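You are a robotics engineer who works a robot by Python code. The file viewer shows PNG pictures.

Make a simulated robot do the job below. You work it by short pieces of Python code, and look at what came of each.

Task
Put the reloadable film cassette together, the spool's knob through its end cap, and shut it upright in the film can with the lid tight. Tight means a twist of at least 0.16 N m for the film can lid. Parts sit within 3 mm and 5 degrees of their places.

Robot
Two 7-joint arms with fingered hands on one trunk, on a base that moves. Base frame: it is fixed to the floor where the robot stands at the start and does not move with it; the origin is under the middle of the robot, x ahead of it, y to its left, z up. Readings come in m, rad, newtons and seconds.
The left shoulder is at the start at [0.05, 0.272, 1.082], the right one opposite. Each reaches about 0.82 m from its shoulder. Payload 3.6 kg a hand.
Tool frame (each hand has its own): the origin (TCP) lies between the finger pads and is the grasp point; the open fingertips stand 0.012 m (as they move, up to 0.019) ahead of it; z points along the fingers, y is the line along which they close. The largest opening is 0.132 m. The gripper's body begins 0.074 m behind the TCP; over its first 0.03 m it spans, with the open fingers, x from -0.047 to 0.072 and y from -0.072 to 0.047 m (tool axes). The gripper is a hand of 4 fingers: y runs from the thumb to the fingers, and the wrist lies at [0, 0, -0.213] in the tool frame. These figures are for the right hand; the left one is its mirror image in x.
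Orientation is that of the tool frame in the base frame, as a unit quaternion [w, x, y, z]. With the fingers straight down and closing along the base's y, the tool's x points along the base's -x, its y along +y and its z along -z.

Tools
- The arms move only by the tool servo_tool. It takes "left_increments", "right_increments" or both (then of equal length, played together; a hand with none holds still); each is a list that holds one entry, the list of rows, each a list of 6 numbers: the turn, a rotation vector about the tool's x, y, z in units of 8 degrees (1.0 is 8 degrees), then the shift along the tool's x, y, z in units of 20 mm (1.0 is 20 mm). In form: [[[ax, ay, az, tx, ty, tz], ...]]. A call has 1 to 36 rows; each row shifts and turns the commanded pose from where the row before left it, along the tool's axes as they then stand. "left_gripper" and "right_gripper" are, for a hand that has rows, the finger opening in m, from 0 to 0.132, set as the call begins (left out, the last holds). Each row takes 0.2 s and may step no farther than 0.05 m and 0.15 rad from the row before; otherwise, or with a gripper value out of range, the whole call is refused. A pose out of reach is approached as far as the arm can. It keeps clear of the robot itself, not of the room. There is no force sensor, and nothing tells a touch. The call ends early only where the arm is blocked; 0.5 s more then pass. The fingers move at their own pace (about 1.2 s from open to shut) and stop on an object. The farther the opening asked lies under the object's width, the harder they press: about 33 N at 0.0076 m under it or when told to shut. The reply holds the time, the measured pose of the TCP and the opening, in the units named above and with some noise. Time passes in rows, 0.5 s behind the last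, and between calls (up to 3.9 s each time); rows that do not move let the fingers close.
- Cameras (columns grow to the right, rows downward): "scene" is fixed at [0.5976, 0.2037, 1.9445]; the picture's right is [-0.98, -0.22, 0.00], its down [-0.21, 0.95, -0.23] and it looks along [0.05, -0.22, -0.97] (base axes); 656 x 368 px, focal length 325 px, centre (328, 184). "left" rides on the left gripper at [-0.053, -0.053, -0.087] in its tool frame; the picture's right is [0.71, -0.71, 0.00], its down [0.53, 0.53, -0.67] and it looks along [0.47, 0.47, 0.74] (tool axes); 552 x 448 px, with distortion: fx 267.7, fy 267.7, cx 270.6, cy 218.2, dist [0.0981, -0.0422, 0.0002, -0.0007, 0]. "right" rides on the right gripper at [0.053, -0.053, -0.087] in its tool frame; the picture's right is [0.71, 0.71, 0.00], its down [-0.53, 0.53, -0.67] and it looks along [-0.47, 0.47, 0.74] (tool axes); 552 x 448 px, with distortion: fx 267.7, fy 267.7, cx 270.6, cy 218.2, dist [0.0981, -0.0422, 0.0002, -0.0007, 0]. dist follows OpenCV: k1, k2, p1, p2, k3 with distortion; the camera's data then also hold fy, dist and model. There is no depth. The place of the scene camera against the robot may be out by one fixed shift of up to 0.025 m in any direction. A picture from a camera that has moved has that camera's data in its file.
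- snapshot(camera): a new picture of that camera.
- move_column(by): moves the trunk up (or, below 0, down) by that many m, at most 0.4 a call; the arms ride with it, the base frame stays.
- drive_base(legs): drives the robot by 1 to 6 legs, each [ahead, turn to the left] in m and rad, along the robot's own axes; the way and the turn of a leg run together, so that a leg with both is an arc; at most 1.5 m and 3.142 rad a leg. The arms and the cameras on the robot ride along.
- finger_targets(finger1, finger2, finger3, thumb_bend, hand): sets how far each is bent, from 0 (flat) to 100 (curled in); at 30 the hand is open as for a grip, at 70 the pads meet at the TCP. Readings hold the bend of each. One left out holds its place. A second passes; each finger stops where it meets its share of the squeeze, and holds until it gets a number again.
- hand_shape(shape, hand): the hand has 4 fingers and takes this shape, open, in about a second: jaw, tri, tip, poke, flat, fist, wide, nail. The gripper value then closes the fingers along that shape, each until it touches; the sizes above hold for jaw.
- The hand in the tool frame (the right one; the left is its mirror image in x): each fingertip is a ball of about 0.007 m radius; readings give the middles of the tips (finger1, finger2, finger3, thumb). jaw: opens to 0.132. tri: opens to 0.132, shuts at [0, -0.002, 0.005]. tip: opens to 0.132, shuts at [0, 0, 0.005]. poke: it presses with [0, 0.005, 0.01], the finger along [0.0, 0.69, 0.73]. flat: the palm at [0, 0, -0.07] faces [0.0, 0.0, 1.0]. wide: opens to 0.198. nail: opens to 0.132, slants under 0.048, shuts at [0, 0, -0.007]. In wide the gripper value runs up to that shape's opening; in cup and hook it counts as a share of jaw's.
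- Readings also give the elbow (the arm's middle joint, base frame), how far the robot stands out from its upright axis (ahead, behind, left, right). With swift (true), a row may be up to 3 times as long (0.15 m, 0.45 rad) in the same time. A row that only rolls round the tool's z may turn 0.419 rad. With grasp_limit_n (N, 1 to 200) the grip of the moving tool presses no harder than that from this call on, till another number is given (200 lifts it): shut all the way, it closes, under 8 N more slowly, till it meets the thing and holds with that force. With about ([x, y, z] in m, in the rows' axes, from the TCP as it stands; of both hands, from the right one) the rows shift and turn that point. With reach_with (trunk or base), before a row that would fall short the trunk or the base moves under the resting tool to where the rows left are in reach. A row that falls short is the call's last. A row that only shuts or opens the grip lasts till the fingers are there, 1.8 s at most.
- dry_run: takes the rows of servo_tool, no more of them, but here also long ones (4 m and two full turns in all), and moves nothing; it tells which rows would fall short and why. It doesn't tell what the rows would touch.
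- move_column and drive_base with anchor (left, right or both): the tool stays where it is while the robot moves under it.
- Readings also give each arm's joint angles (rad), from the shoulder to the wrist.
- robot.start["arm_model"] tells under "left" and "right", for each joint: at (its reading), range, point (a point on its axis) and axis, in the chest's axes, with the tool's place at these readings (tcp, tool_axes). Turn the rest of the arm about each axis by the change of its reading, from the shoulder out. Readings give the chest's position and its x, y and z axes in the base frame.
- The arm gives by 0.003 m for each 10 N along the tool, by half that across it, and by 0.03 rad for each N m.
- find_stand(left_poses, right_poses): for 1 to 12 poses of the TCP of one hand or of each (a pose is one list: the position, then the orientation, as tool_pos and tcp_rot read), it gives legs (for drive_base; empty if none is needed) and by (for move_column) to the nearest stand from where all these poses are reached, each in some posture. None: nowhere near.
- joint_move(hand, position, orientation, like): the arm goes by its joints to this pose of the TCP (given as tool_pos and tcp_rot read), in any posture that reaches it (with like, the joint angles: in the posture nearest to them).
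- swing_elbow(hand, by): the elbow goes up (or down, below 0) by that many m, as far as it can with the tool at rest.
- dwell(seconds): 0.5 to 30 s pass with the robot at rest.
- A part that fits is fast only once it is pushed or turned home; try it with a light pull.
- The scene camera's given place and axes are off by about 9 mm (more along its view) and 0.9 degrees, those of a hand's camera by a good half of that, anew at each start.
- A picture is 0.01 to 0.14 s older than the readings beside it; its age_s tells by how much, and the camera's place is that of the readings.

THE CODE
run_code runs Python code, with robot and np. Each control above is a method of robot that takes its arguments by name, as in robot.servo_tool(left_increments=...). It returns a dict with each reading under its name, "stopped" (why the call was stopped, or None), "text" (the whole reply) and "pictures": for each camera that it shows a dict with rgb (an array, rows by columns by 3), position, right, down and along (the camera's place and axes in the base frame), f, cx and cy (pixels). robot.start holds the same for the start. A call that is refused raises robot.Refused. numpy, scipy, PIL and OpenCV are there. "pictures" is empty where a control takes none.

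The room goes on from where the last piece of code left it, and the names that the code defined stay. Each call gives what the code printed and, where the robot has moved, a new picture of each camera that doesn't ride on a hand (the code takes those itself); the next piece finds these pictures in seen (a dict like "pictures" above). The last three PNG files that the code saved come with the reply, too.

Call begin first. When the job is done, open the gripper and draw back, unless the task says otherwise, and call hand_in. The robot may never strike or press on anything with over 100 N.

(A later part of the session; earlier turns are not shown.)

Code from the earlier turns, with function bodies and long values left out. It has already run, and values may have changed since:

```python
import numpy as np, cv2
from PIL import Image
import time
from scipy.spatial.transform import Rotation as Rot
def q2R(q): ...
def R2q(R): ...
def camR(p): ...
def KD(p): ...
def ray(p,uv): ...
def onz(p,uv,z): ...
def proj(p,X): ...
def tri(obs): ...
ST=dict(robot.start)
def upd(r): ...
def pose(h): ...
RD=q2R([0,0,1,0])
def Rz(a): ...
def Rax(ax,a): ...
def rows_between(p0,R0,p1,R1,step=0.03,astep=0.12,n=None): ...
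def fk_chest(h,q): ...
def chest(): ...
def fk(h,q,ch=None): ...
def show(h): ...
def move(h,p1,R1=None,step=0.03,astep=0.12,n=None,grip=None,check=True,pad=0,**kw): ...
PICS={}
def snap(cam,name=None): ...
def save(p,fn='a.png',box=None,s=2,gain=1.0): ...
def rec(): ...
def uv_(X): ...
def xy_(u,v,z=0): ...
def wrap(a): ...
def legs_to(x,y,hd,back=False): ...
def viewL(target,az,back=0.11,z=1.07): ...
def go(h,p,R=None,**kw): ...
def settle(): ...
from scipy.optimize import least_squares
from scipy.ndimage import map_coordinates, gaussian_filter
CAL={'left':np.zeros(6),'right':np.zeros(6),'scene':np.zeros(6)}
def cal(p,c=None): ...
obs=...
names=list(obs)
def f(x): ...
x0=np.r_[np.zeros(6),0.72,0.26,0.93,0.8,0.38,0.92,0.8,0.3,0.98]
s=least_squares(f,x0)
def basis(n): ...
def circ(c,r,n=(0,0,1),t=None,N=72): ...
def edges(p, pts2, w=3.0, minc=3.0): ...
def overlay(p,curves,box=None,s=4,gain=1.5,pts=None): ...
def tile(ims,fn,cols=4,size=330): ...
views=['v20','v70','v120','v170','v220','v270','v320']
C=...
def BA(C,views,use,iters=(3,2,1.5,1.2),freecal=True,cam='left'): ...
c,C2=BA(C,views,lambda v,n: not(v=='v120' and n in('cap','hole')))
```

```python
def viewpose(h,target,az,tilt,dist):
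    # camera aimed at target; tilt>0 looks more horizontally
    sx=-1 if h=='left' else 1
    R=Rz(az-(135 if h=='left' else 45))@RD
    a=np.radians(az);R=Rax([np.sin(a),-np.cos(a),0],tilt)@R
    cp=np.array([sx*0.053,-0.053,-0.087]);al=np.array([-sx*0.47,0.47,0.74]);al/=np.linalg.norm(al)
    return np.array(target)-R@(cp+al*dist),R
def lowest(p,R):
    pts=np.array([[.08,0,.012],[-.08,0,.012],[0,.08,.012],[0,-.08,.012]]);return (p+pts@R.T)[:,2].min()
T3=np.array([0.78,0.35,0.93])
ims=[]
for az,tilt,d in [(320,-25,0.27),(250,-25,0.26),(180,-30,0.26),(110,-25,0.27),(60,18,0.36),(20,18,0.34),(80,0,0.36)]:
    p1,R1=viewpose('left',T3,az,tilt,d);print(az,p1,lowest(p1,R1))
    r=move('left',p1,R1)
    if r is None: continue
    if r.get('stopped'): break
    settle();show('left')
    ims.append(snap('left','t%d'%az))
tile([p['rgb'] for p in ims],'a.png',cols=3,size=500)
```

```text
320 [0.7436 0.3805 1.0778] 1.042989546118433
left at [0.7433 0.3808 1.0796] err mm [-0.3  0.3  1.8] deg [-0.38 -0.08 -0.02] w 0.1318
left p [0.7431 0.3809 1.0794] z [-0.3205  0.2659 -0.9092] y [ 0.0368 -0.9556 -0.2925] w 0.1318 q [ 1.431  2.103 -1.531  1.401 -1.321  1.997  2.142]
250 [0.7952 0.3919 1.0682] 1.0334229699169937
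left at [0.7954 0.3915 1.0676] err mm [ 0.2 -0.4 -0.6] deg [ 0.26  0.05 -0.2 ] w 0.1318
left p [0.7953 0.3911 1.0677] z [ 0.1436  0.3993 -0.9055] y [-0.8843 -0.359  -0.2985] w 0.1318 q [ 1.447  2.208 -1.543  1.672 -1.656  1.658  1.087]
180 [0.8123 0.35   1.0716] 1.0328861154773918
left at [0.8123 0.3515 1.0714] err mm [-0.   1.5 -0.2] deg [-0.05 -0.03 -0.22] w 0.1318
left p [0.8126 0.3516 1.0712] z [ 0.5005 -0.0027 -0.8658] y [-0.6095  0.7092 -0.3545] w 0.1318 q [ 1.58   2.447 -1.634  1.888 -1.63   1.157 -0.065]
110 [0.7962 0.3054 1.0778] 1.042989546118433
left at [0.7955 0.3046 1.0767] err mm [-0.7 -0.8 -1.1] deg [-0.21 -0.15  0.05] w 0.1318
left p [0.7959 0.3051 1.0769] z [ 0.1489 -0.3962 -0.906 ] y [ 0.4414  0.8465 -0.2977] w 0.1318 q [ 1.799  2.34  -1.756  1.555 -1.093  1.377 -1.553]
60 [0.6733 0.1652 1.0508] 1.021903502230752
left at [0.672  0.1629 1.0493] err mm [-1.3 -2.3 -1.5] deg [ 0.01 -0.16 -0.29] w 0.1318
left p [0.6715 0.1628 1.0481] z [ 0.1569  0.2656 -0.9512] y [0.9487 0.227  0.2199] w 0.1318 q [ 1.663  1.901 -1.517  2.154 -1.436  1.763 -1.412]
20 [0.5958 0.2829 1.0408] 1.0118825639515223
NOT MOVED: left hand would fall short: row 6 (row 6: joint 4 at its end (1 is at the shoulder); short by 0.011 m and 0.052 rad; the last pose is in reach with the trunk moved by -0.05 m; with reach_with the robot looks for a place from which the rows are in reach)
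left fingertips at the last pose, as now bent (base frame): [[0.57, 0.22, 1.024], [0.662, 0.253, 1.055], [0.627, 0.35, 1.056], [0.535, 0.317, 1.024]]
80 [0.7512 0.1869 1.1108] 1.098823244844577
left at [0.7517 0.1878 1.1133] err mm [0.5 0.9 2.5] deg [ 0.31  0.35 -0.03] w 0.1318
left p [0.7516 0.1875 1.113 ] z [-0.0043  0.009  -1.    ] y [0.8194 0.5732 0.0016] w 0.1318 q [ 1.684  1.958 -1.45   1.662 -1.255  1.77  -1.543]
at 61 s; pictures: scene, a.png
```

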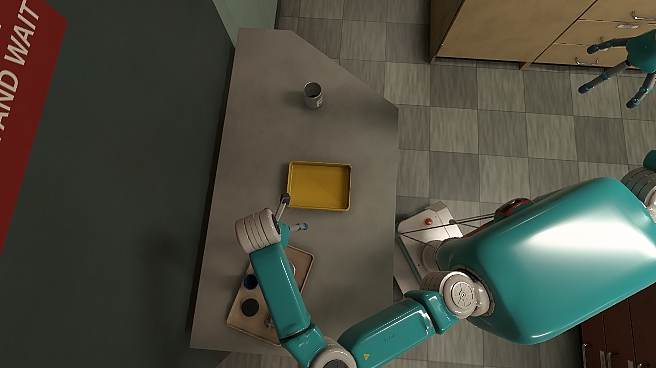

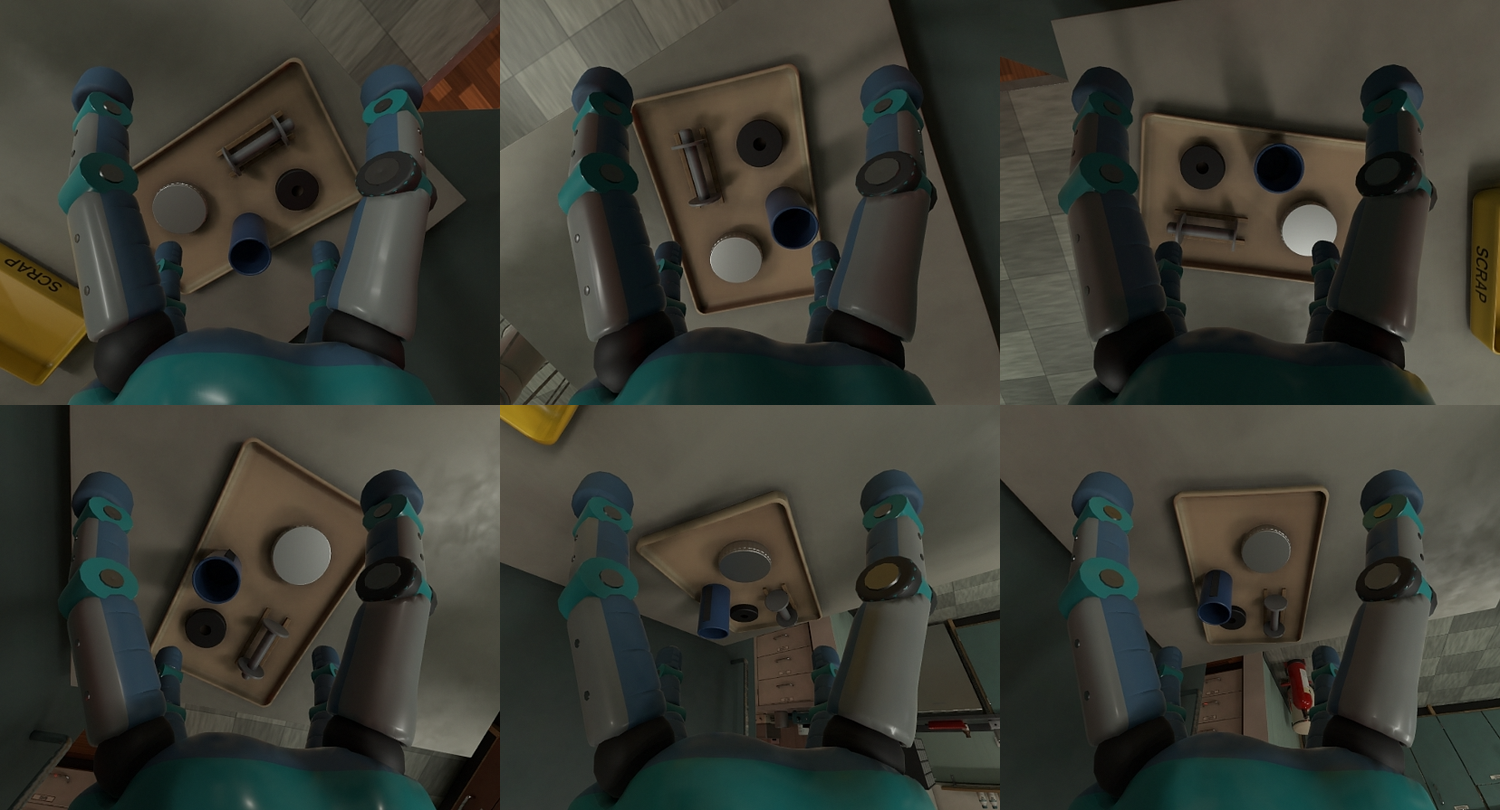

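```python
def cyl_sil(campos,c0,c1,r,N=24,NL=10,parts='01s'):
    # fixed-count silhouette samples: returns 3D points and tangents
    c0=np.array(c0,float);c1=np.array(c1,float);n=c1-c0;L=np.linalg.norm(n);n/=L
    d=campos-c0;h=d@n;rad=d-h*n;D=np.linalg.norm(rad);a=rad/max(D,1e-9);b=np.cross(n,a)
    al=np.arccos(min(1,r/max(D,1e-9)))
    P=[];Tn=[]
    for k,(c,front) in enumerate(((c0,h<0),(c1,h>L))):
        if str(k) not in parts: continue
        t=np.linspace(al,2*np.pi-al,N) if front else np.linspace(-al,al,N)
        P.append(c+r*(np.outer(np.cos(t),a)+np.outer(np.sin(t),b)));Tn.append(np.outer(-np.sin(t),a)+np.outer(np.cos(t),b))
    if 's' in parts:
        for sg in(1,-1):
            e=r*(np.cos(al)*a+sg*np.sin(al)*b)
            P.append(c0+e+np.outer(np.linspace(0.08,0.92,NL),n*L));Tn.append(np.tile(n,(NL,1)))
    return np.vstack(P),np.vstack(Tn)
def circ_sil(c,r,n=(0,0,1),N=36):
    t=np.linspace(0,2*np.pi,N,endpoint=False);a,b=basis(n)
    return circ(c,r,n,t),np.outer(-np.sin(t),a)+np.outer(np.cos(t),b)
def edges2(p,pts2,nr,w,minc=4.0):
    im=p.setdefault('_sm',gaussian_filter((255*(p['rgb']/255.)**0.7),(0.6,0.6,0)))
    s=np.arange(-w-0.5,w+0.51,0.125)
    Q=pts2[:,None,:]+s[None,:,None]*nr[:,None,:]
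    vals=np.stack([map_coordinates(im[...,k],[Q[...,1],Q[...,0]],order=1,mode='nearest') for k in range(3)],-1)
    g=np.linalg.norm(vals[:,8:]-vals[:,:-8],axis=2);sm=s[4:-4]
    j=g.argmax(1);st=g.max(1)
    ok=(st>minc)&(j>0)&(j<len(sm)-1)
    return pts2+sm[j][:,None]*nr,ok
def fit(model,x0,pics,iters=(3,2,1.5,1.2),freecal=False,sig=None,posenoise=True,verbose=True,mask=None):
    x0=np.array(x0,float);m=len(x0);nv=len(pics);cam=pics[0]['cam']
    nc=6 if freecal else 0;npn=6*nv if posenoise else 0
    x=np.r_[x0,CAL[cam][:nc],np.zeros(npn)]
    def P(x,j):
        q=cal(pics[j],x[m:m+6] if freecal else None)
        return cal(q,x[m+nc+6*j:m+nc+6*j+6]) if posenoise else q
    for w in iters:
        E=[]
        for j in range(nv):
            q=P(x,j);X,Tn=model(x[:m],q);pp=proj(q,X);t2=proj(q,X+1e-4*Tn)-pp;t2/=np.linalg.norm(t2,axis=1)[:,None]+1e-12
            nr=np.c_[t2[:,1],-t2[:,0]];e,ok=edges2(pics[j],pp,nr,w)
            ok&=(pp[:,0]>2)&(pp[:,1]>2)&(pp[:,0]<pics[j]['rgb'].shape[1]-3)&(pp[:,1]<pics[j]['rgb'].shape[0]-3)
            if mask is not None: ok&=mask(pics[j],pp)
            E.append((e,nr,ok))
        def f(x):
            r=[]
            for j,(e,nr,ok) in enumerate(E):
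                q=P(x,j);r.append((((proj(q,model(x[:m],q)[0])-e)*nr).sum(1))[ok])
            r=np.concatenate(r);r=np.sign(r)*np.sqrt(np.log1p((r/0.4)**2))*0.4
            pr=[r]
            if freecal: pr+=[x[m:m+3]/0.004,x[m+3:m+6]/0.008]
            if posenoise: pr.append((x[m+nc:].reshape(-1,6)/np.array([.0002]*3+[.001]*3)).ravel())
            if sig is not None: pr.append((x[:m]-x0)/np.array(sig))
            return np.concatenate(pr)
        s=least_squares(f,x,x_scale=1e-3,max_nfev=12);x=s.x
    if verbose: print('x',x[:m],'cal',x[m:m+nc],'rms',round(float(np.sqrt(np.mean(s.fun**2))),3),'n',sum(e[2].sum() for e in E))
    return (x[:m],x[m:m+6]) if freecal else x[:m]
def cat(L): return np.vstack([a for a,b in L]),np.vstack([b for a,b in L])
def m_tray(x,q):
    c=q['position'];z0=x[0]
    return cat([cyl_sil(c,[x[1],x[2],z0],[x[1],x[2],x[3]],x[4]),circ_sil([x[1],x[2],x[3]],x[5]),
      cyl_sil(c,[x[6],x[7],z0],[x[6],x[7],x[8]],x[9],NL=2),circ_sil([x[6],x[7],x[8]],x[10],N=24),
      cyl_sil(c,[x[11],x[12],z0],[x[11],x[12],x[13]],x[14],NL=2)])
x0=[0.904,0.8175,0.3215,0.977,0.0214,0.0192,0.8125,0.3985,0.9182,0.0248,0.0068,0.7409,0.2771,0.9228,0.032]
allv=views+['t320','t250','t180','t110','t60','t80']
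t0=time.time()
xt,c=fit(m_tray,x0,[PICS[v] for v in allv],freecal=True,iters=(3,2.5,2,1.5,1.2));print(time.time()-t0)
CAL['left']=c
def ov(model,x,p,**k):
    q=cal(p);return overlay(p,[proj(q,model(x,q)[0])],**k)
tile([ov(m_tray,xt,PICS[v]) for v in allv[:6]],'a.png',cols=3,size=520)
tile([ov(m_tray,xt,PICS[v]) for v in allv[7:]],'b.png',cols=3,size=520)
```

```text
x [0.9078 0.8186 0.3206 0.9786 0.0221 0.02   0.8147 0.3998 0.9185 0.0252 0.0069 0.7396 0.2757 0.9225 0.0325] cal [-0.0004 -0.0044 -0.0141 -0.0106 -0.0022  0.0064] rms 0.322 n 2657
56.00209617614746
at 61 s; pictures: a.png, b.png
```

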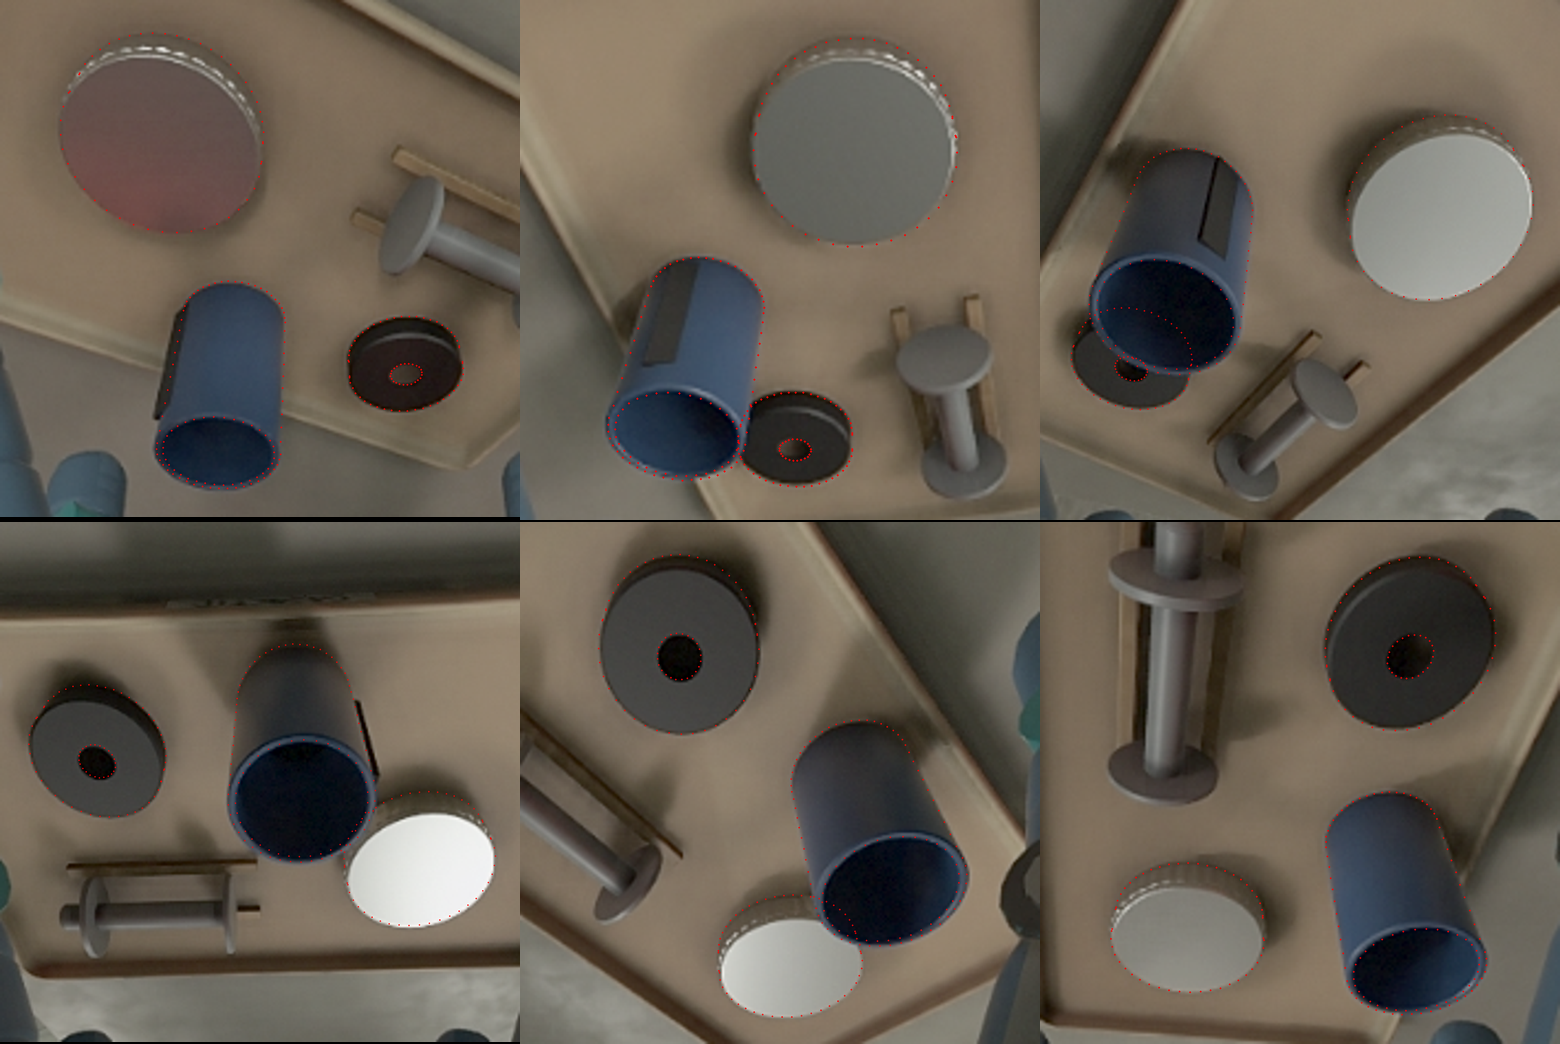

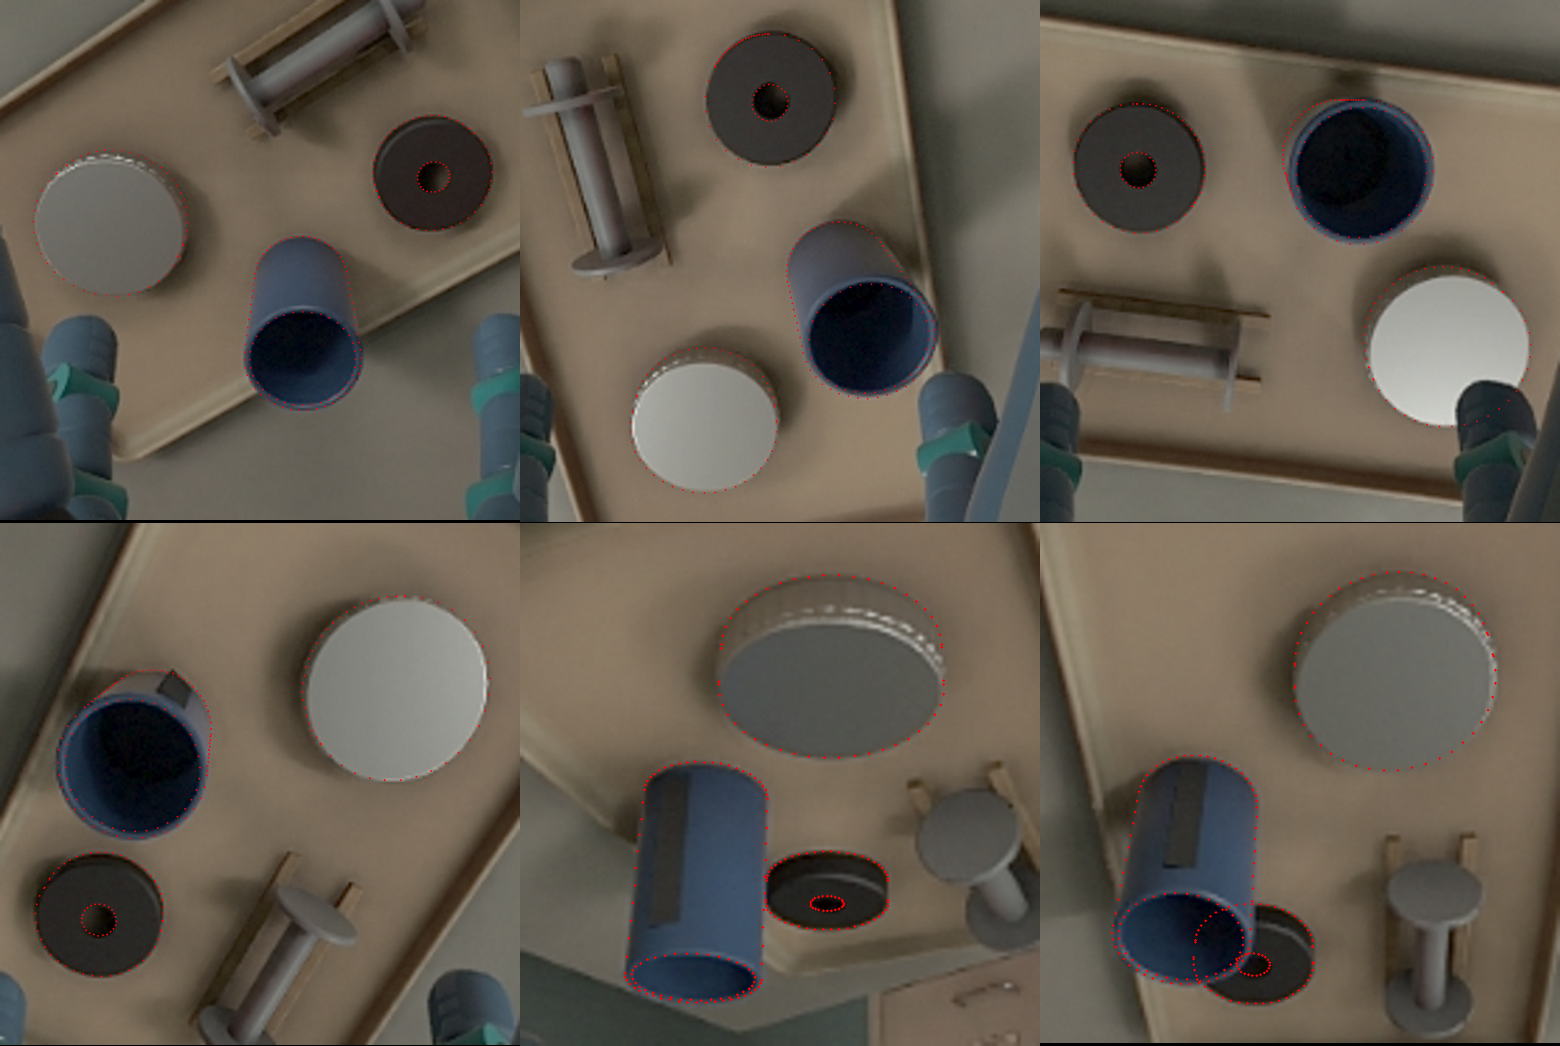

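```python
P=PICS['v270'];tips=P['tp']+P['tips']@P['tR'].T
print(proj(P,tips),proj(cal(P),tips))
def sph(q,c,r):
    return proj(q,circ(c,r,c-q['position'],N=40))
Image.fromarray(overlay(P,[sph(cal(P),t,0.007) for t in tips],box=[0,0,552,448],s=2)).save('a.png')
A=tri([(cal(PICS['v270']),(487/2,344/2)),(cal(PICS['v320']),(552/2,326/2)),(cal(PICS['v220']),(478/2,389/2)),(cal(PICS['v70']),(598/2,427/2))]);print(A)
B=tri([(cal(PICS['v270']),(496/2,195/2)),(cal(PICS['v320']),(687/2,250/2)),(cal(PICS['v220']),(368/2,303/2)),(cal(PICS['v170']),(382/2,430/2))]);print(B)
def m_spool(x,q):
    c=q['position'];a=x[:3];n=np.array([np.cos(x[3])*np.cos(x[4]),np.sin(x[3])*np.cos(x[4]),np.sin(x[4])])
    L,th,rf,rc,lk,rk=x[5:11]
    return cat([cyl_sil(c,a,a+n*th,rf,parts='01'),cyl_sil(c,a+n*(L-th),a+n*L,rf,parts='01'),cyl_sil(c,a+n*0.012,a+n*(L-0.012),rc,parts='s',NL=12),cyl_sil(c,a+n*(L+0.004),a+n*(L+lk),rk,parts='1s',NL=4,N=10)])
d=B[0]-A[0]
xs=np.r_[A[0]-d/np.linalg.norm(d)*0.001,np.arctan2(d[1],d[0]),0,np.linalg.norm(d)+0.002,0.0025,0.0185,0.006,0.012,0.006]
xs=fit(m_spool,xs,[PICS[v] for v in allv],iters=(2.5,2,1.5,1.0),posenoise=False)
tile([ov(m_spool,xs,PICS[v]) for v in allv[:12]],'b.png',cols=4,size=390)
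```

```text
[[ 98.0828  67.3685]
 [178.8591 277.3801]
 [362.5134 277.8283]
 [444.7625  72.02  ]] [[125.4766 100.9453]
 [188.7599 276.8901]
 [356.1647 276.3366]
 [420.2069 102.2355]]
(array([0.7358, 0.3641, 0.9272]), [array([-0.3, -0.2]), array([-0. ,  0.1]), array([-0.5,  0.3]), array([-0.6, -0.2])])
(array([0.7443, 0.4262, 0.9275]), [array([0.2, 0.9]), array([-0.1,  0. ]), array([-1.1, -0.5]), array([ 0.3, -0.2])])
x [ 0.7361  0.3627  0.9268  1.4324 -0.0006  0.0653  0.0028  0.0184  0.0062  0.0128  0.006 ] cal [] rms 0.324 n 1313
at 61 s; pictures: a.png, b.png
```

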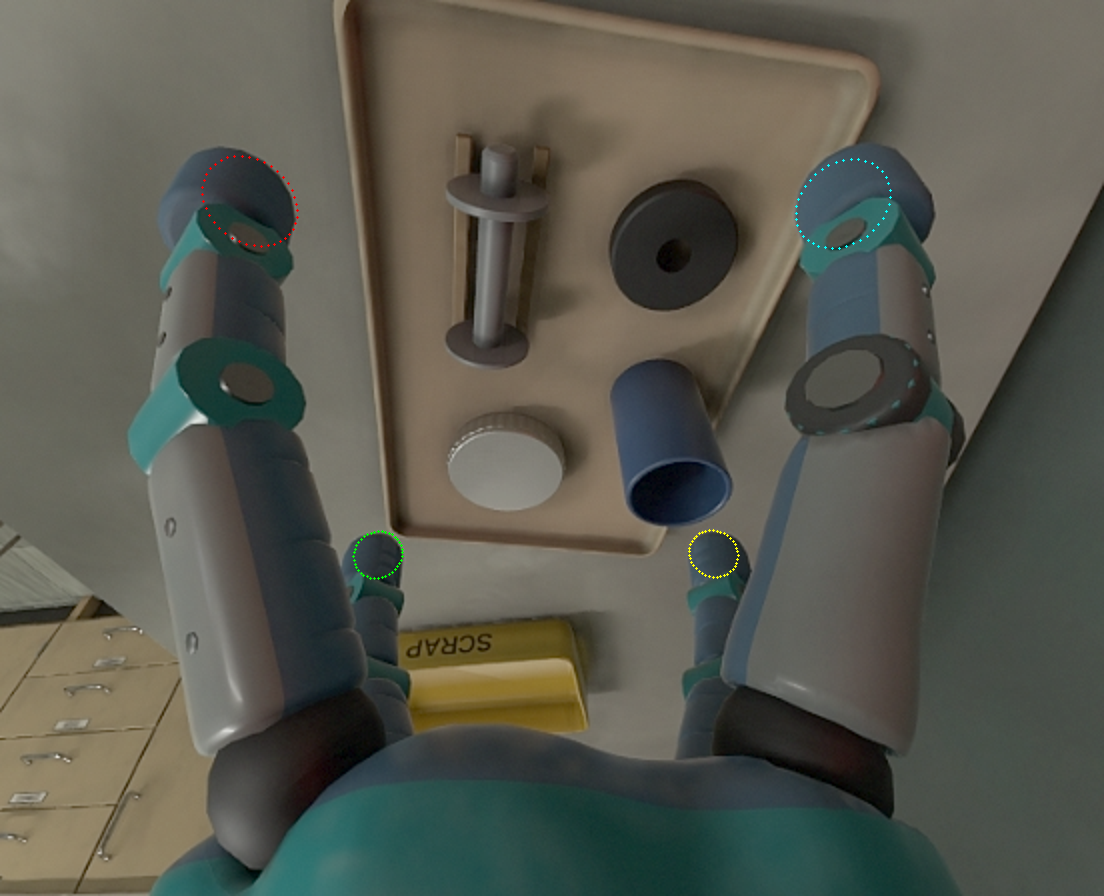

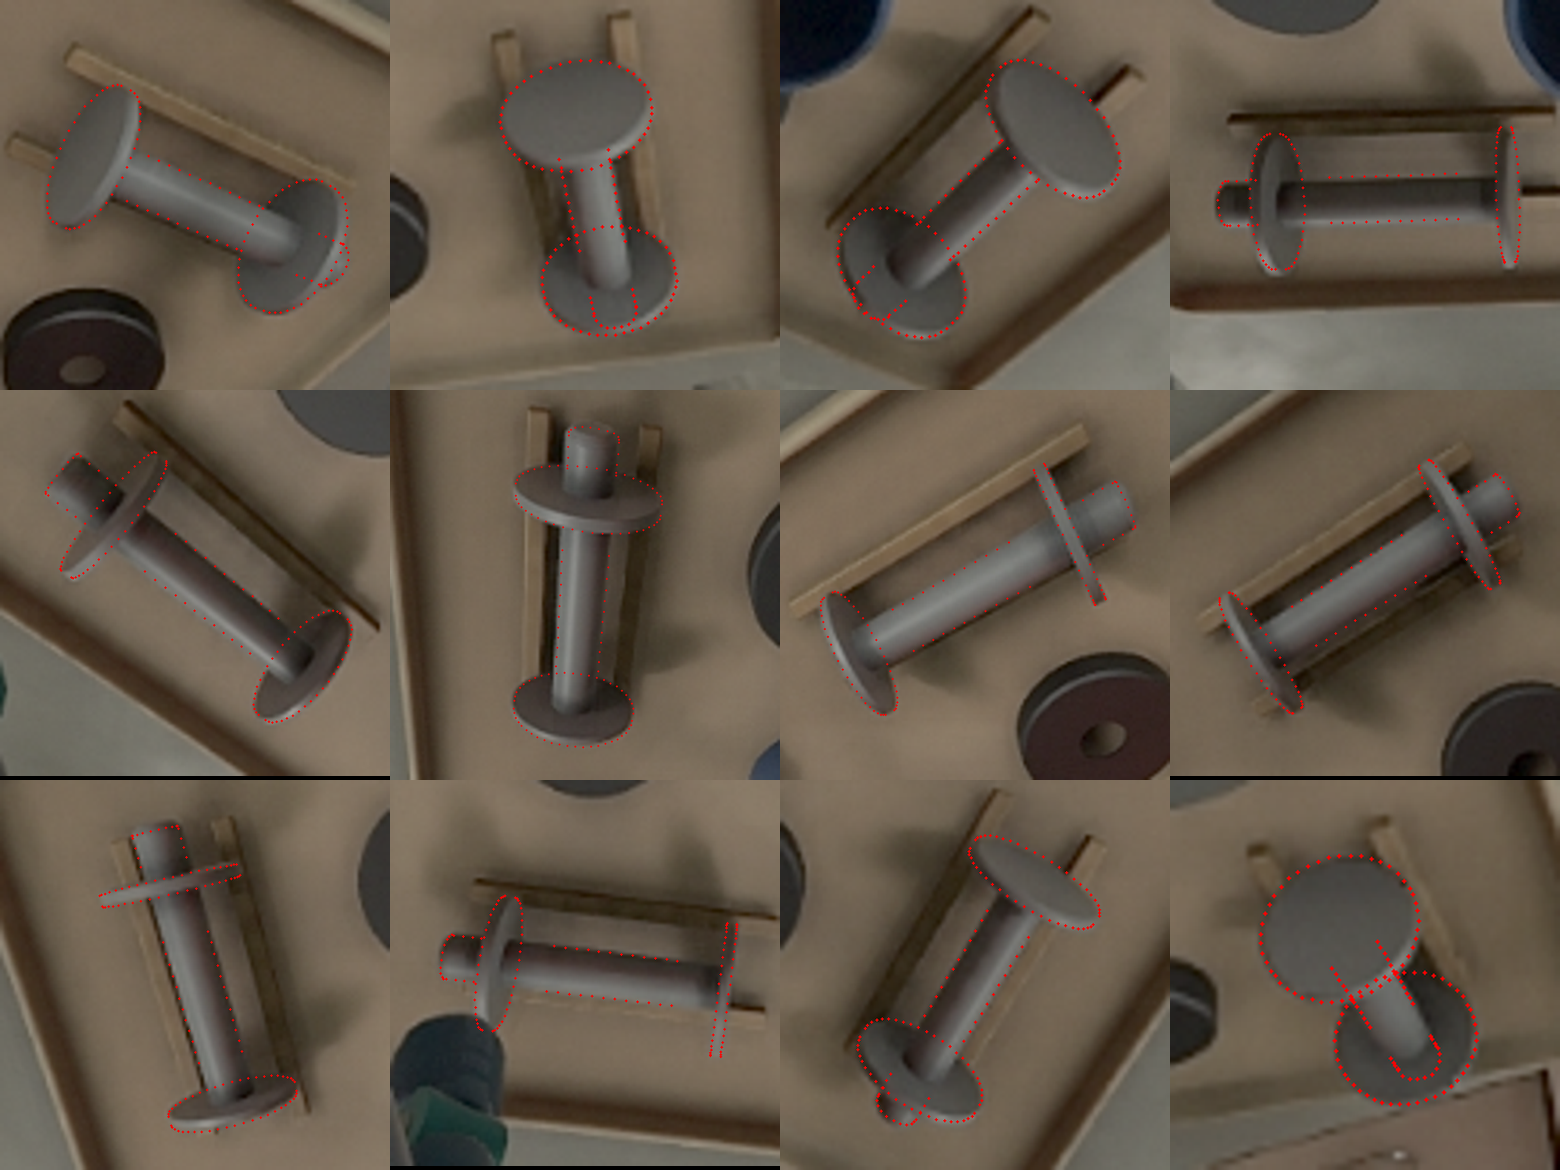

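```python
ims=[]
for b in (0,10,20,40,50,60,70,80,90,100):
    r=upd(robot.finger_targets(finger3=b,hand='left'))
    print(b,ST['left_bend'],ST['left_fingertips'][2])
    if b in(0,50,70,80,90,100): ims.append(snap('left')['rgb'])
tile(ims,'a.png',cols=3,size=500)
ims=[]
for sh in ('tri','tip','nail','poke','flat','fist','wide','jaw'):
    r=upd(robot.hand_shape(shape=sh,hand='left'))
    print(sh,ST['left_bend'],ST['left_fingertips'],ST['left_grip_width'])
    ims.append(snap('left')['rgb'])
tile(ims,'b.png',cols=4,size=400)
```

```text
0 [30.0, 30.0, 0.0, 26.0] [0.0987, -0.0003, -0.0107]
10 [30.0, 30.0, 10.0, 18.0] [0.093, -0.0004, -0.0065]
20 [30.0, 30.0, 20.0, 24.0] [0.0835, -0.0004, 0.0003]
40 [30.0, 30.0, 39.0, 30.0] [0.0574, -0.0001, 0.0059]
50 [30.0, 30.0, 49.0, 31.0] [0.041, 0.0003, 0.0055]
60 [30.0, 30.0, 60.0, 31.0] [0.0228, 0.0005, 0.0048]
70 [30.0, 30.0, 69.0, 31.0] [0.0078, -0.0004, 0.0055]
80 [30.0, 30.0, 80.0, 32.0] [-0.0058, -0.0003, -0.007]
90 [30.0, 30.0, 90.0, 32.0] [-0.0144, -0.0006, -0.0219]
100 [30.0, 30.0, 100.0, 32.0] [-0.0169, 0.0005, -0.0392]
tri [30.0, 30.0, 32.0, 32.0] [[-0.0731, -0.0009, 0.0053], [0.0001, 0.0728, 0.0052], [0.0691, 0.0001, 0.0072], [0.0002, -0.0727, 0.0053]] 0.1289
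tip [9.0, 30.0, 7.0, 23.0] [[-0.0932, 0.0001, -0.0066], [0.0001, 0.0728, 0.0052], [0.0953, 0.0006, -0.0078], [0.0002, -0.0727, 0.0053]] 0.1322
nail [6.0, 30.0, 11.0, 30.0] [[-0.0958, 0.0005, -0.0098], [0.0001, 0.0728, 0.0052], [0.0905, -0.001, -0.0045], [0.0002, -0.0727, 0.0053]] 0.1316
poke [76.0, 77.0, 76.0, 90.0] [[-0.0183, 0.0002, -0.0239], [-0.0009, 0.0171, -0.0249], [0.0171, 0.0003, -0.024], [0.0009, 0.0022, 0.0045]] 0.0
flat [58.0, 54.0, 59.0, 76.0] [[-0.0203, -0.0001, 0.0137], [-0.0001, 0.0259, 0.0139], [0.0185, -0.0001, 0.0132], [0.0001, 0.0187, -0.0034]] 0.0
fist [74.0, 72.0, 75.0, 80.0] [[-0.0028, 0.0001, -0.0018], [-0.0002, 0.0071, 0.0008], [0.0035, 0.0002, -0.0035], [0.0009, 0.0061, -0.0129]] 0.0
wide [17.0, 14.0, 18.0, 10.0] [[-0.0866, -0.0001, -0.0016], [-0.0001, 0.0885, -0.0028], [0.0853, 0.0002, -0.0009], [-0.0002, -0.1009, -0.0141]] 0.1725
jaw [29.0, 29.0, 29.0, 15.0] [[-0.0742, 0.0004, 0.0048], [0.0003, 0.0741, 0.0053], [0.0735, -0.0007, 0.0048], [-0.0003, -0.0725, 0.0054]] 0.1318
at 79 s; pictures: scene, a.png, b.png
```

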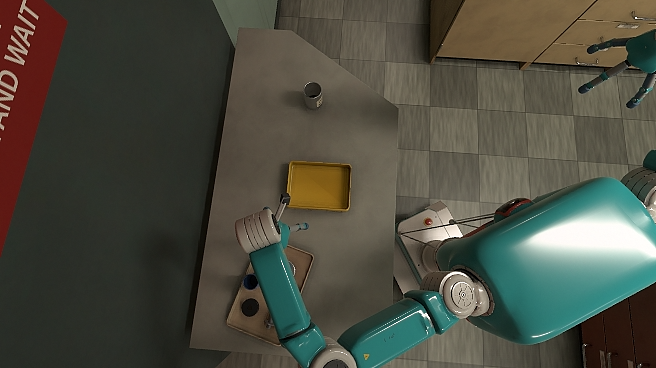

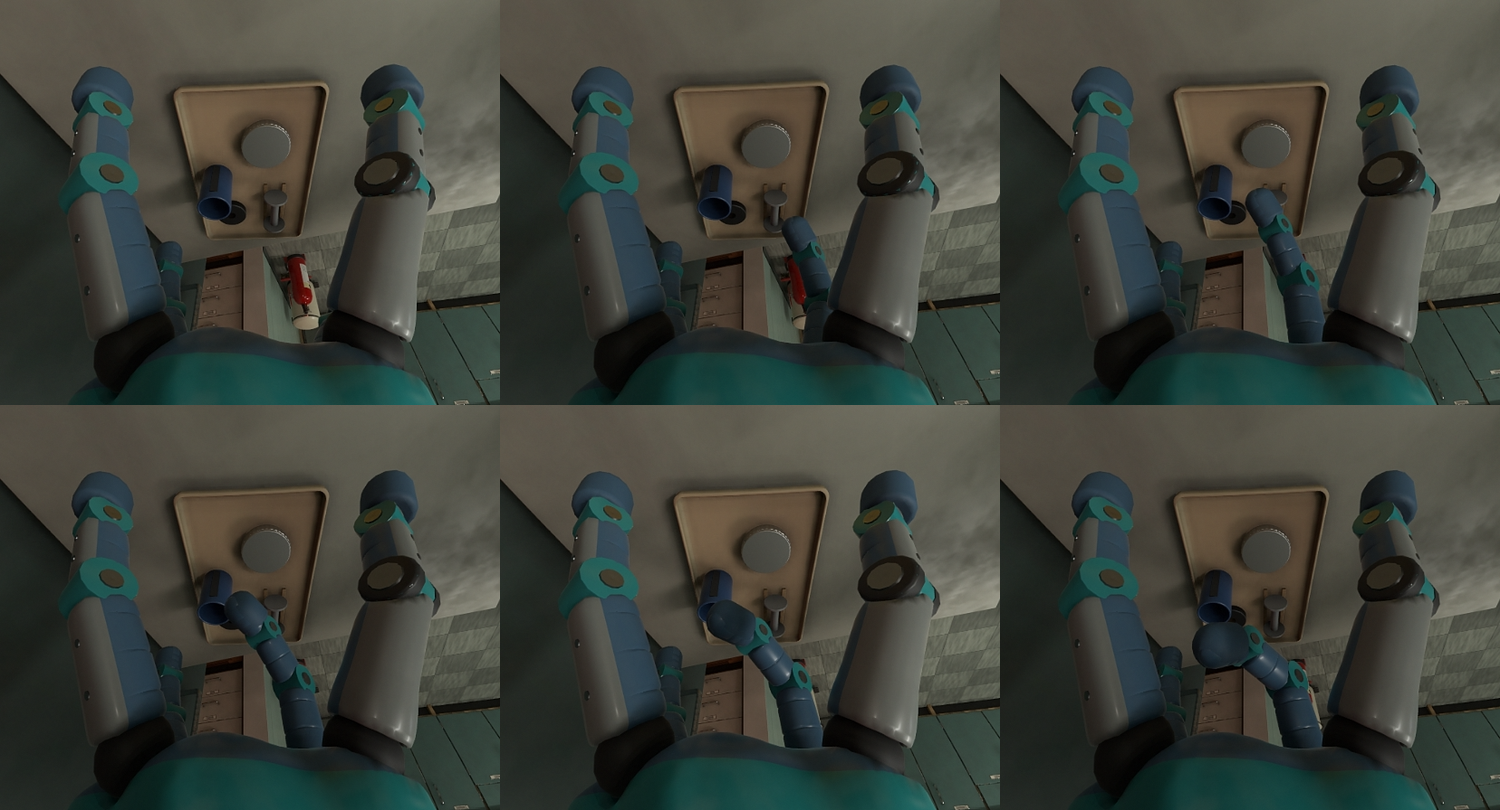

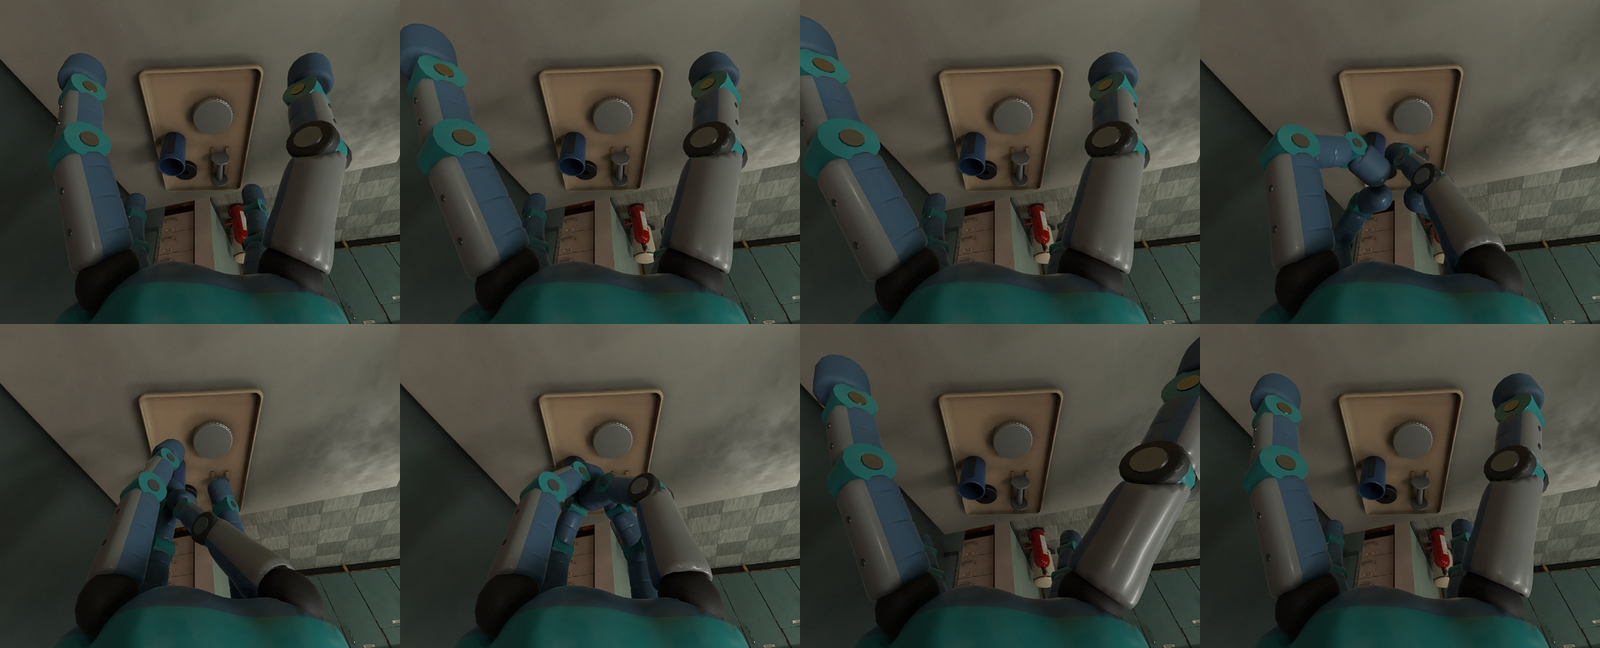

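```python
Z6=[0.]*6
def tips(h='left'): return np.array(ST[h+'_fingertips'])
def ptips(h='left'): print(ST[h+'_shape'],ST[h+'_bend'],'w',ST[h+'_grip_width'],np.round(tips(h)*1000,1).tolist())
def grip(h,w,n=3,**kw):
    r=upd(robot.servo_tool(**{h+'_increments':[[Z6]*n],h+'_gripper':w},**kw));ptips(h);return r
upd(robot.hand_shape(shape='tip',hand='left'))
grip('left',0.04,grasp_limit_n=12)
ims=[snap('left')['rgb']]
upd(robot.finger_targets(finger1=100,hand='left'));ptips();settle();ptips()
ims.append(snap('left')['rgb'])
upd(robot.servo_tool(left_increments=[[Z6]*2]));ptips()
for b in (60,66,70,75,58):
    upd(robot.finger_targets(finger2=b,thumb_bend=b,hand='left'));ptips()
    if b in(66,75):ims.append(snap('left')['rgb'])
tile(ims,'a.png',cols=2,size=552)
```

```text
tip [5.0, 59.0, 5.0, 58.0] w 0.0394 [[-96.3, -0.5, -9.0], [0.6, 26.5, 4.9], [95.9, 0.1, -8.6], [0.8, -26.6, 4.6]]
fingers [29.0, 58.0, 5.0, 58.0] w 0.0634 [[-73.9, 0.1, 6.3], [0.6, 26.5, 4.9], [96.2, -0.4, -9.5], [0.8, -26.6, 4.6]]
fingers [37.0, 58.0, 5.0, 58.0] w 0.0504 [[-59.7, 0.4, 10.5], [0.6, 26.5, 4.9], [96.2, -0.4, -9.5], [0.8, -26.6, 4.6]]
fingers [50.0, 58.0, 5.0, 58.0] w 0.031 [[-36.4, 0.2, 12.6], [0.6, 26.5, 4.9], [96.2, -0.4, -9.5], [0.8, -26.6, 4.6]]
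fingers [72.0, 60.0, 5.0, 59.0] w 0.0091 [[-5.1, 0.3, 2.3], [0.5, 22.8, 5.3], [96.2, -0.4, -9.5], [-0.2, -22.1, 4.6]]
fingers [87.0, 66.0, 5.0, 67.0] w 0.0152 [[16.3, -0.1, -15.7], [0.4, 13.8, 4.4], [96.2, -0.4, -9.5], [-0.3, -13.4, 5.7]]
fingers [93.0, 70.0, 5.0, 70.0] w 0.0238 [[17.3, 0.0, -27.3], [-0.6, 7.4, 6.3], [96.2, -0.4, -9.5], [0.5, -5.9, 6.6]]
fingers [99.0, 70.0, 5.0, 73.0] w 0.0301 [[16.6, 0.1, -38.3], [0.0, 6.0, 5.3], [96.2, -0.4, -9.5], [0.1, -4.7, 3.6]]
fingers [100.0, 64.0, 5.0, 60.0] w 0.0392 [[17.1, -1.0, -38.9], [-0.3, 16.6, 4.0], [96.2, -0.4, -9.5], [0.1, -25.0, 6.4]]
at 92 s; pictures: scene, a.png
```

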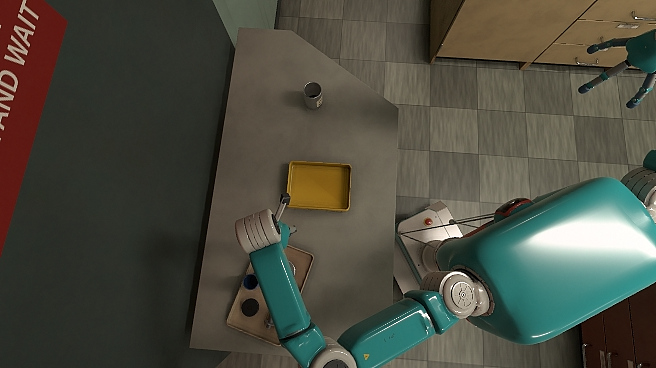

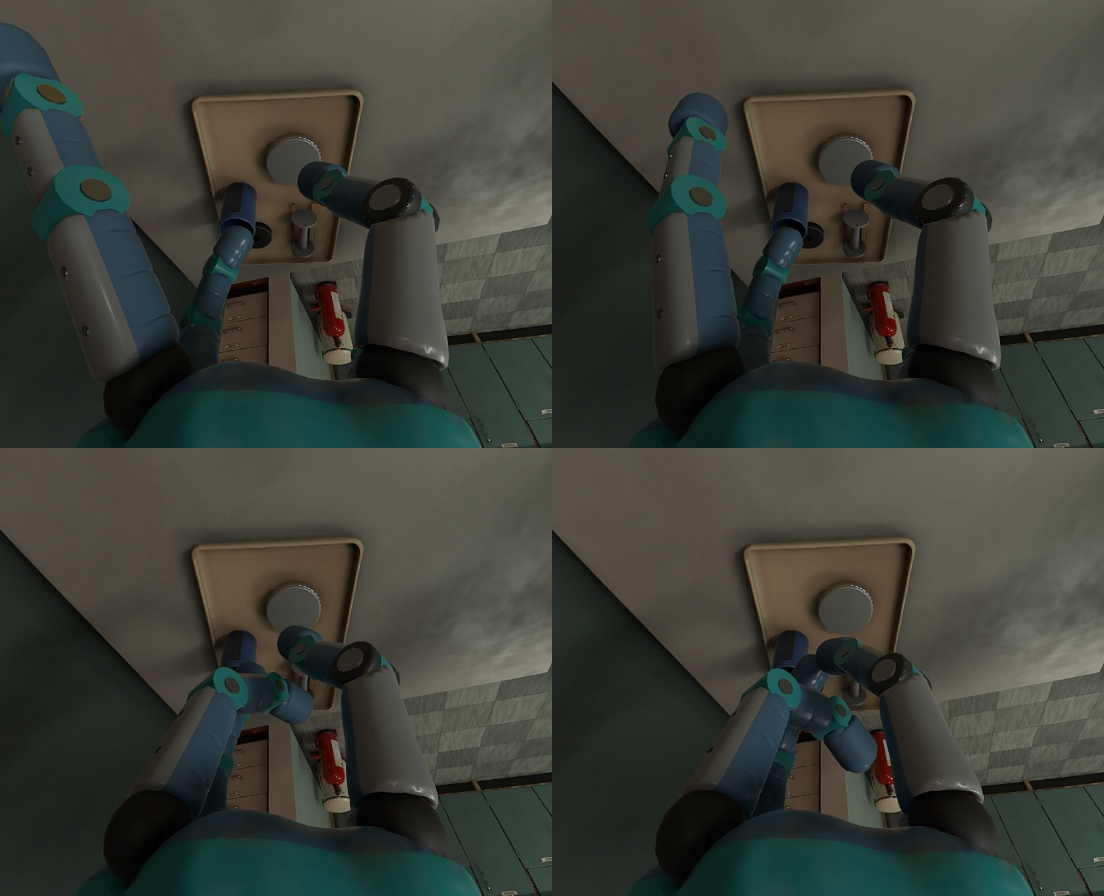

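```python
settle();ptips()
P=snap('left');q=cal(P)
def tool_on_plane(P,uv,ax,val):
    o,d=ray(cal(P),uv);o=P['tR'].T@(o-P['tp']);d=P['tR'].T@d
    return o+d*(val-o[ax])/d[ax]
print(tool_on_plane(P,(231,240),1,-0.009),tool_on_plane(P,(287,264),1,-0.009))
# tray rim corners
for o in ([('v270',(878,66)),('v320',(None,None))],):pass
print(tri([(cal(PICS['v320']),(768/2,17/2)),(cal(PICS['v70']),(689/2,519/2)),(cal(PICS['v120']),(514/2,548/2)),(cal(PICS['v170']),(326/2,483/2))]))
print(tri([(cal(PICS['v270']),(873/2,68/2)),(cal(PICS['v70']),(460/2,546/2)),(cal(PICS['v20']),(660/2,544/2))]))
print(tri([(cal(PICS['v270']),(395/2,533/2)),(cal(PICS['v70']),(668/2,80/2)),(cal(PICS['v20']),(285/2,24/2)),(cal(PICS['v220']),(598/2,552/2))]))
print(tri([(cal(PICS['v70']),(413/2,611/2)),(cal(PICS['v120']),(69/2,467/2)),(cal(PICS['v320']),(1103/2,384/2))]))
print(tri([(cal(PICS['v170']),(482/2,688/2)),(cal(PICS['v220']),(84/2,593/2))]))
def rows_path(h,poses,step=0.08,astep=0.3):
    p,R=pose(h);rows=[];idx=[]
    for p1,R1 in poses:
        rows+=rows_between(p,R,np.array(p1,float),R1,step,astep);idx.append(len(rows));p,R=np.array(p1,float),R1
    return rows,idx
def dry(h,poses,**k):
    rows,idx=rows_path(h,poses,**k);print(idx,robot.dry_run(**{h+'_increments':[rows]})['text'])
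nS=np.array([np.cos(xs[3]),np.sin(xs[3]),0]);ZZ=np.array([0,0,1.])
a=np.radians(40)
yt=nS*np.cos(a)-ZZ*np.sin(a);zt=-nS*np.sin(a)-ZZ*np.cos(a);Rp=np.c_[np.cross(yt,zt),yt,zt]
Pk=xs[:3]+nS*(0.0653+0.0085);pp=Pk-0.005*zt;print(Pk)
SH=np.array([0.8186,0.3206,0.9786])
Rf0=Rax(np.cross(nS,ZZ),90)@Rp;print(Rf0[:,2])
for yaw in(-30,-60,-90):
    Rf=Rz(yaw)@Rf0
    dry('left',[(pp+[0,0,.08],Rp),(pp,Rp),(pp+[0,0,.15],Rp),(SH+[0,0,.1],Rf),(SH+[0,0,.003],Rf)])
```

```text
fingers [100.0, 60.0, 5.0, 57.0] w 0.0398 [[17.1, -1.0, -38.9], [-0.6, 24.4, 4.8], [96.2, -0.4, -9.5], [-0.1, -27.7, 5.2]]
[-0.0277 -0.009  -0.0363] [-0.0018 -0.009  -0.0315]
(array([0.7008, 0.4812, 0.9161]), [array([-0.6,  0.3]), array([-0.5, -0.7]), array([0.3, 0.8]), array([-0.7, -0.1])])
(array([0.8719, 0.4598, 0.9132]), [array([ 2.3, -0.3]), array([1. , 0.2]), array([-0.9, -0.5])])
(array([0.6639, 0.2131, 0.9146]), [array([-0.7, -0.9]), array([-1.3,  0.3]), array([-1.7,  0.6]), array([-0.4,  0.5])])
(array([0.9641, 0.5482, 0.9009]), [array([ 1.1, -0.4]), array([-1.7, -0.1]), array([-0.4,  0.7])])
(array([0.3861, 0.4661, 0.9066]), [array([-0. , -0.3]), array([-0.2,  0.4])])
[0.7463 0.4358 0.9268]
[ 0.1057  0.7587 -0.6428]
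[4, 6, 8, 14, 16] every row is in reach
left fingertips at the last pose, as now bent (base frame): [[0.788, 0.308, 1.007], [0.832, 0.336, 0.997], [0.739, 0.374, 0.987], [0.811, 0.309, 0.957]]
[4, 6, 8, 15, 17] every row is in reach
left fingertips at the last pose, as now bent (base frame): [[0.786, 0.325, 1.007], [0.838, 0.328, 0.997], [0.777, 0.407, 0.987], [0.807, 0.315, 0.957]]
[4, 6, 8, 15, 17] every row is in reach
left fingertips at the last pose, as now bent (base frame): [[0.793, 0.342, 1.006], [0.839, 0.318, 0.997], [0.825, 0.417, 0.987], [0.806, 0.322, 0.957]]
at 92 s; pictures: scene
```

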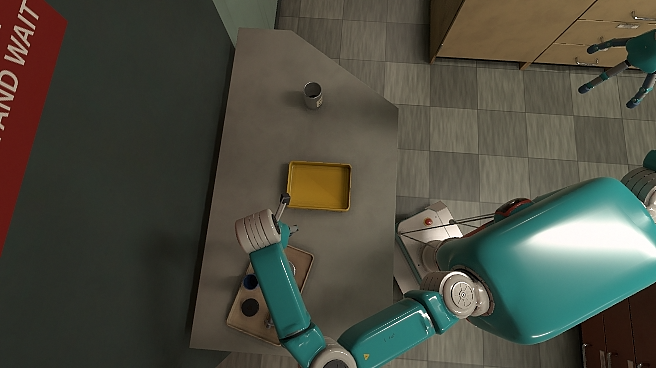

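```python
grip('left',0.132,n=8,grasp_limit_n=200)
upd(robot.hand_shape(shape='jaw',hand='left'));ptips()
upd(robot.finger_targets(finger2=100,hand='left'));upd(robot.dwell(seconds=1));ptips()
upd(robot.finger_targets(finger1=60,finger3=60,thumb_bend=30,hand='left'));upd(robot.dwell(seconds=1));ptips()
a=np.radians(43)
yt=nS*np.cos(a)-ZZ*np.sin(a);zt=-nS*np.sin(a)-ZZ*np.cos(a);Rp=np.c_[np.cross(yt,zt),yt,zt]
Pk=xs[:3]+nS*(0.0653+0.008);pp=Pk-0.005*zt
go('left',pp+[0,0,0.13],Rp);go('left',pp+[0,0,0.04]-0.01*zt,Rp);settle();show('left');ptips()
P=snap('left','k1');Image.fromarray(ov(m_spool,xs,P,box=[0,0,552,448],s=2,gain=1.3)).save('a.png')
```

```text
tip [4.0, 30.0, 5.0, 30.0] w 0.1315 [[-97.2, -0.2, -9.6], [0.1, 73.0, 4.4], [96.2, -0.4, -9.5], [-0.1, -73.1, 5.0]]
jaw [29.0, 30.0, 29.0, 27.0] w 0.1315 [[-73.2, -0.4, 5.1], [0.1, 73.0, 4.4], [73.4, -0.3, 4.8], [-0.1, -73.1, 5.0]]
fingers [30.0, 94.0, 30.0, 30.0] w 0.0875 [[-73.2, -0.4, 5.1], [-0.4, -19.6, -29.1], [73.4, -0.3, 4.8], [-0.1, -73.1, 5.0]]
fingers [60.0, 100.0, 60.0, 30.0] w 0.0626 [[-22.9, -0.7, 5.7], [-0.3, -17.0, -39.3], [22.2, -0.9, 4.5], [-0.3, -74.0, 5.7]]
left at [0.7474 0.4397 1.058 ] err mm [ 0.7  1.  -2.4] deg [-0.51  0.12  0.01] w 0.0626
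left at [0.7466 0.4434 0.9772] err mm [-1.  -2.1 -0.6] deg [ 0.19 -0.18 -0.01] w 0.0626
left p [0.7469 0.4433 0.9773] z [-0.0937 -0.6728 -0.7339] y [ 0.1025  0.7267 -0.6793] w 0.0626 q [ 2.046  2.384 -2.405  0.908 -0.648  1.663 -1.986]
fingers [60.0, 100.0, 60.0, 30.0] w 0.0626 [[-22.9, -0.7, 5.7], [-0.3, -17.0, -39.3], [22.2, -0.9, 4.5], [-0.3, -74.0, 5.7]]
at 104 s; pictures: scene, a.png
```

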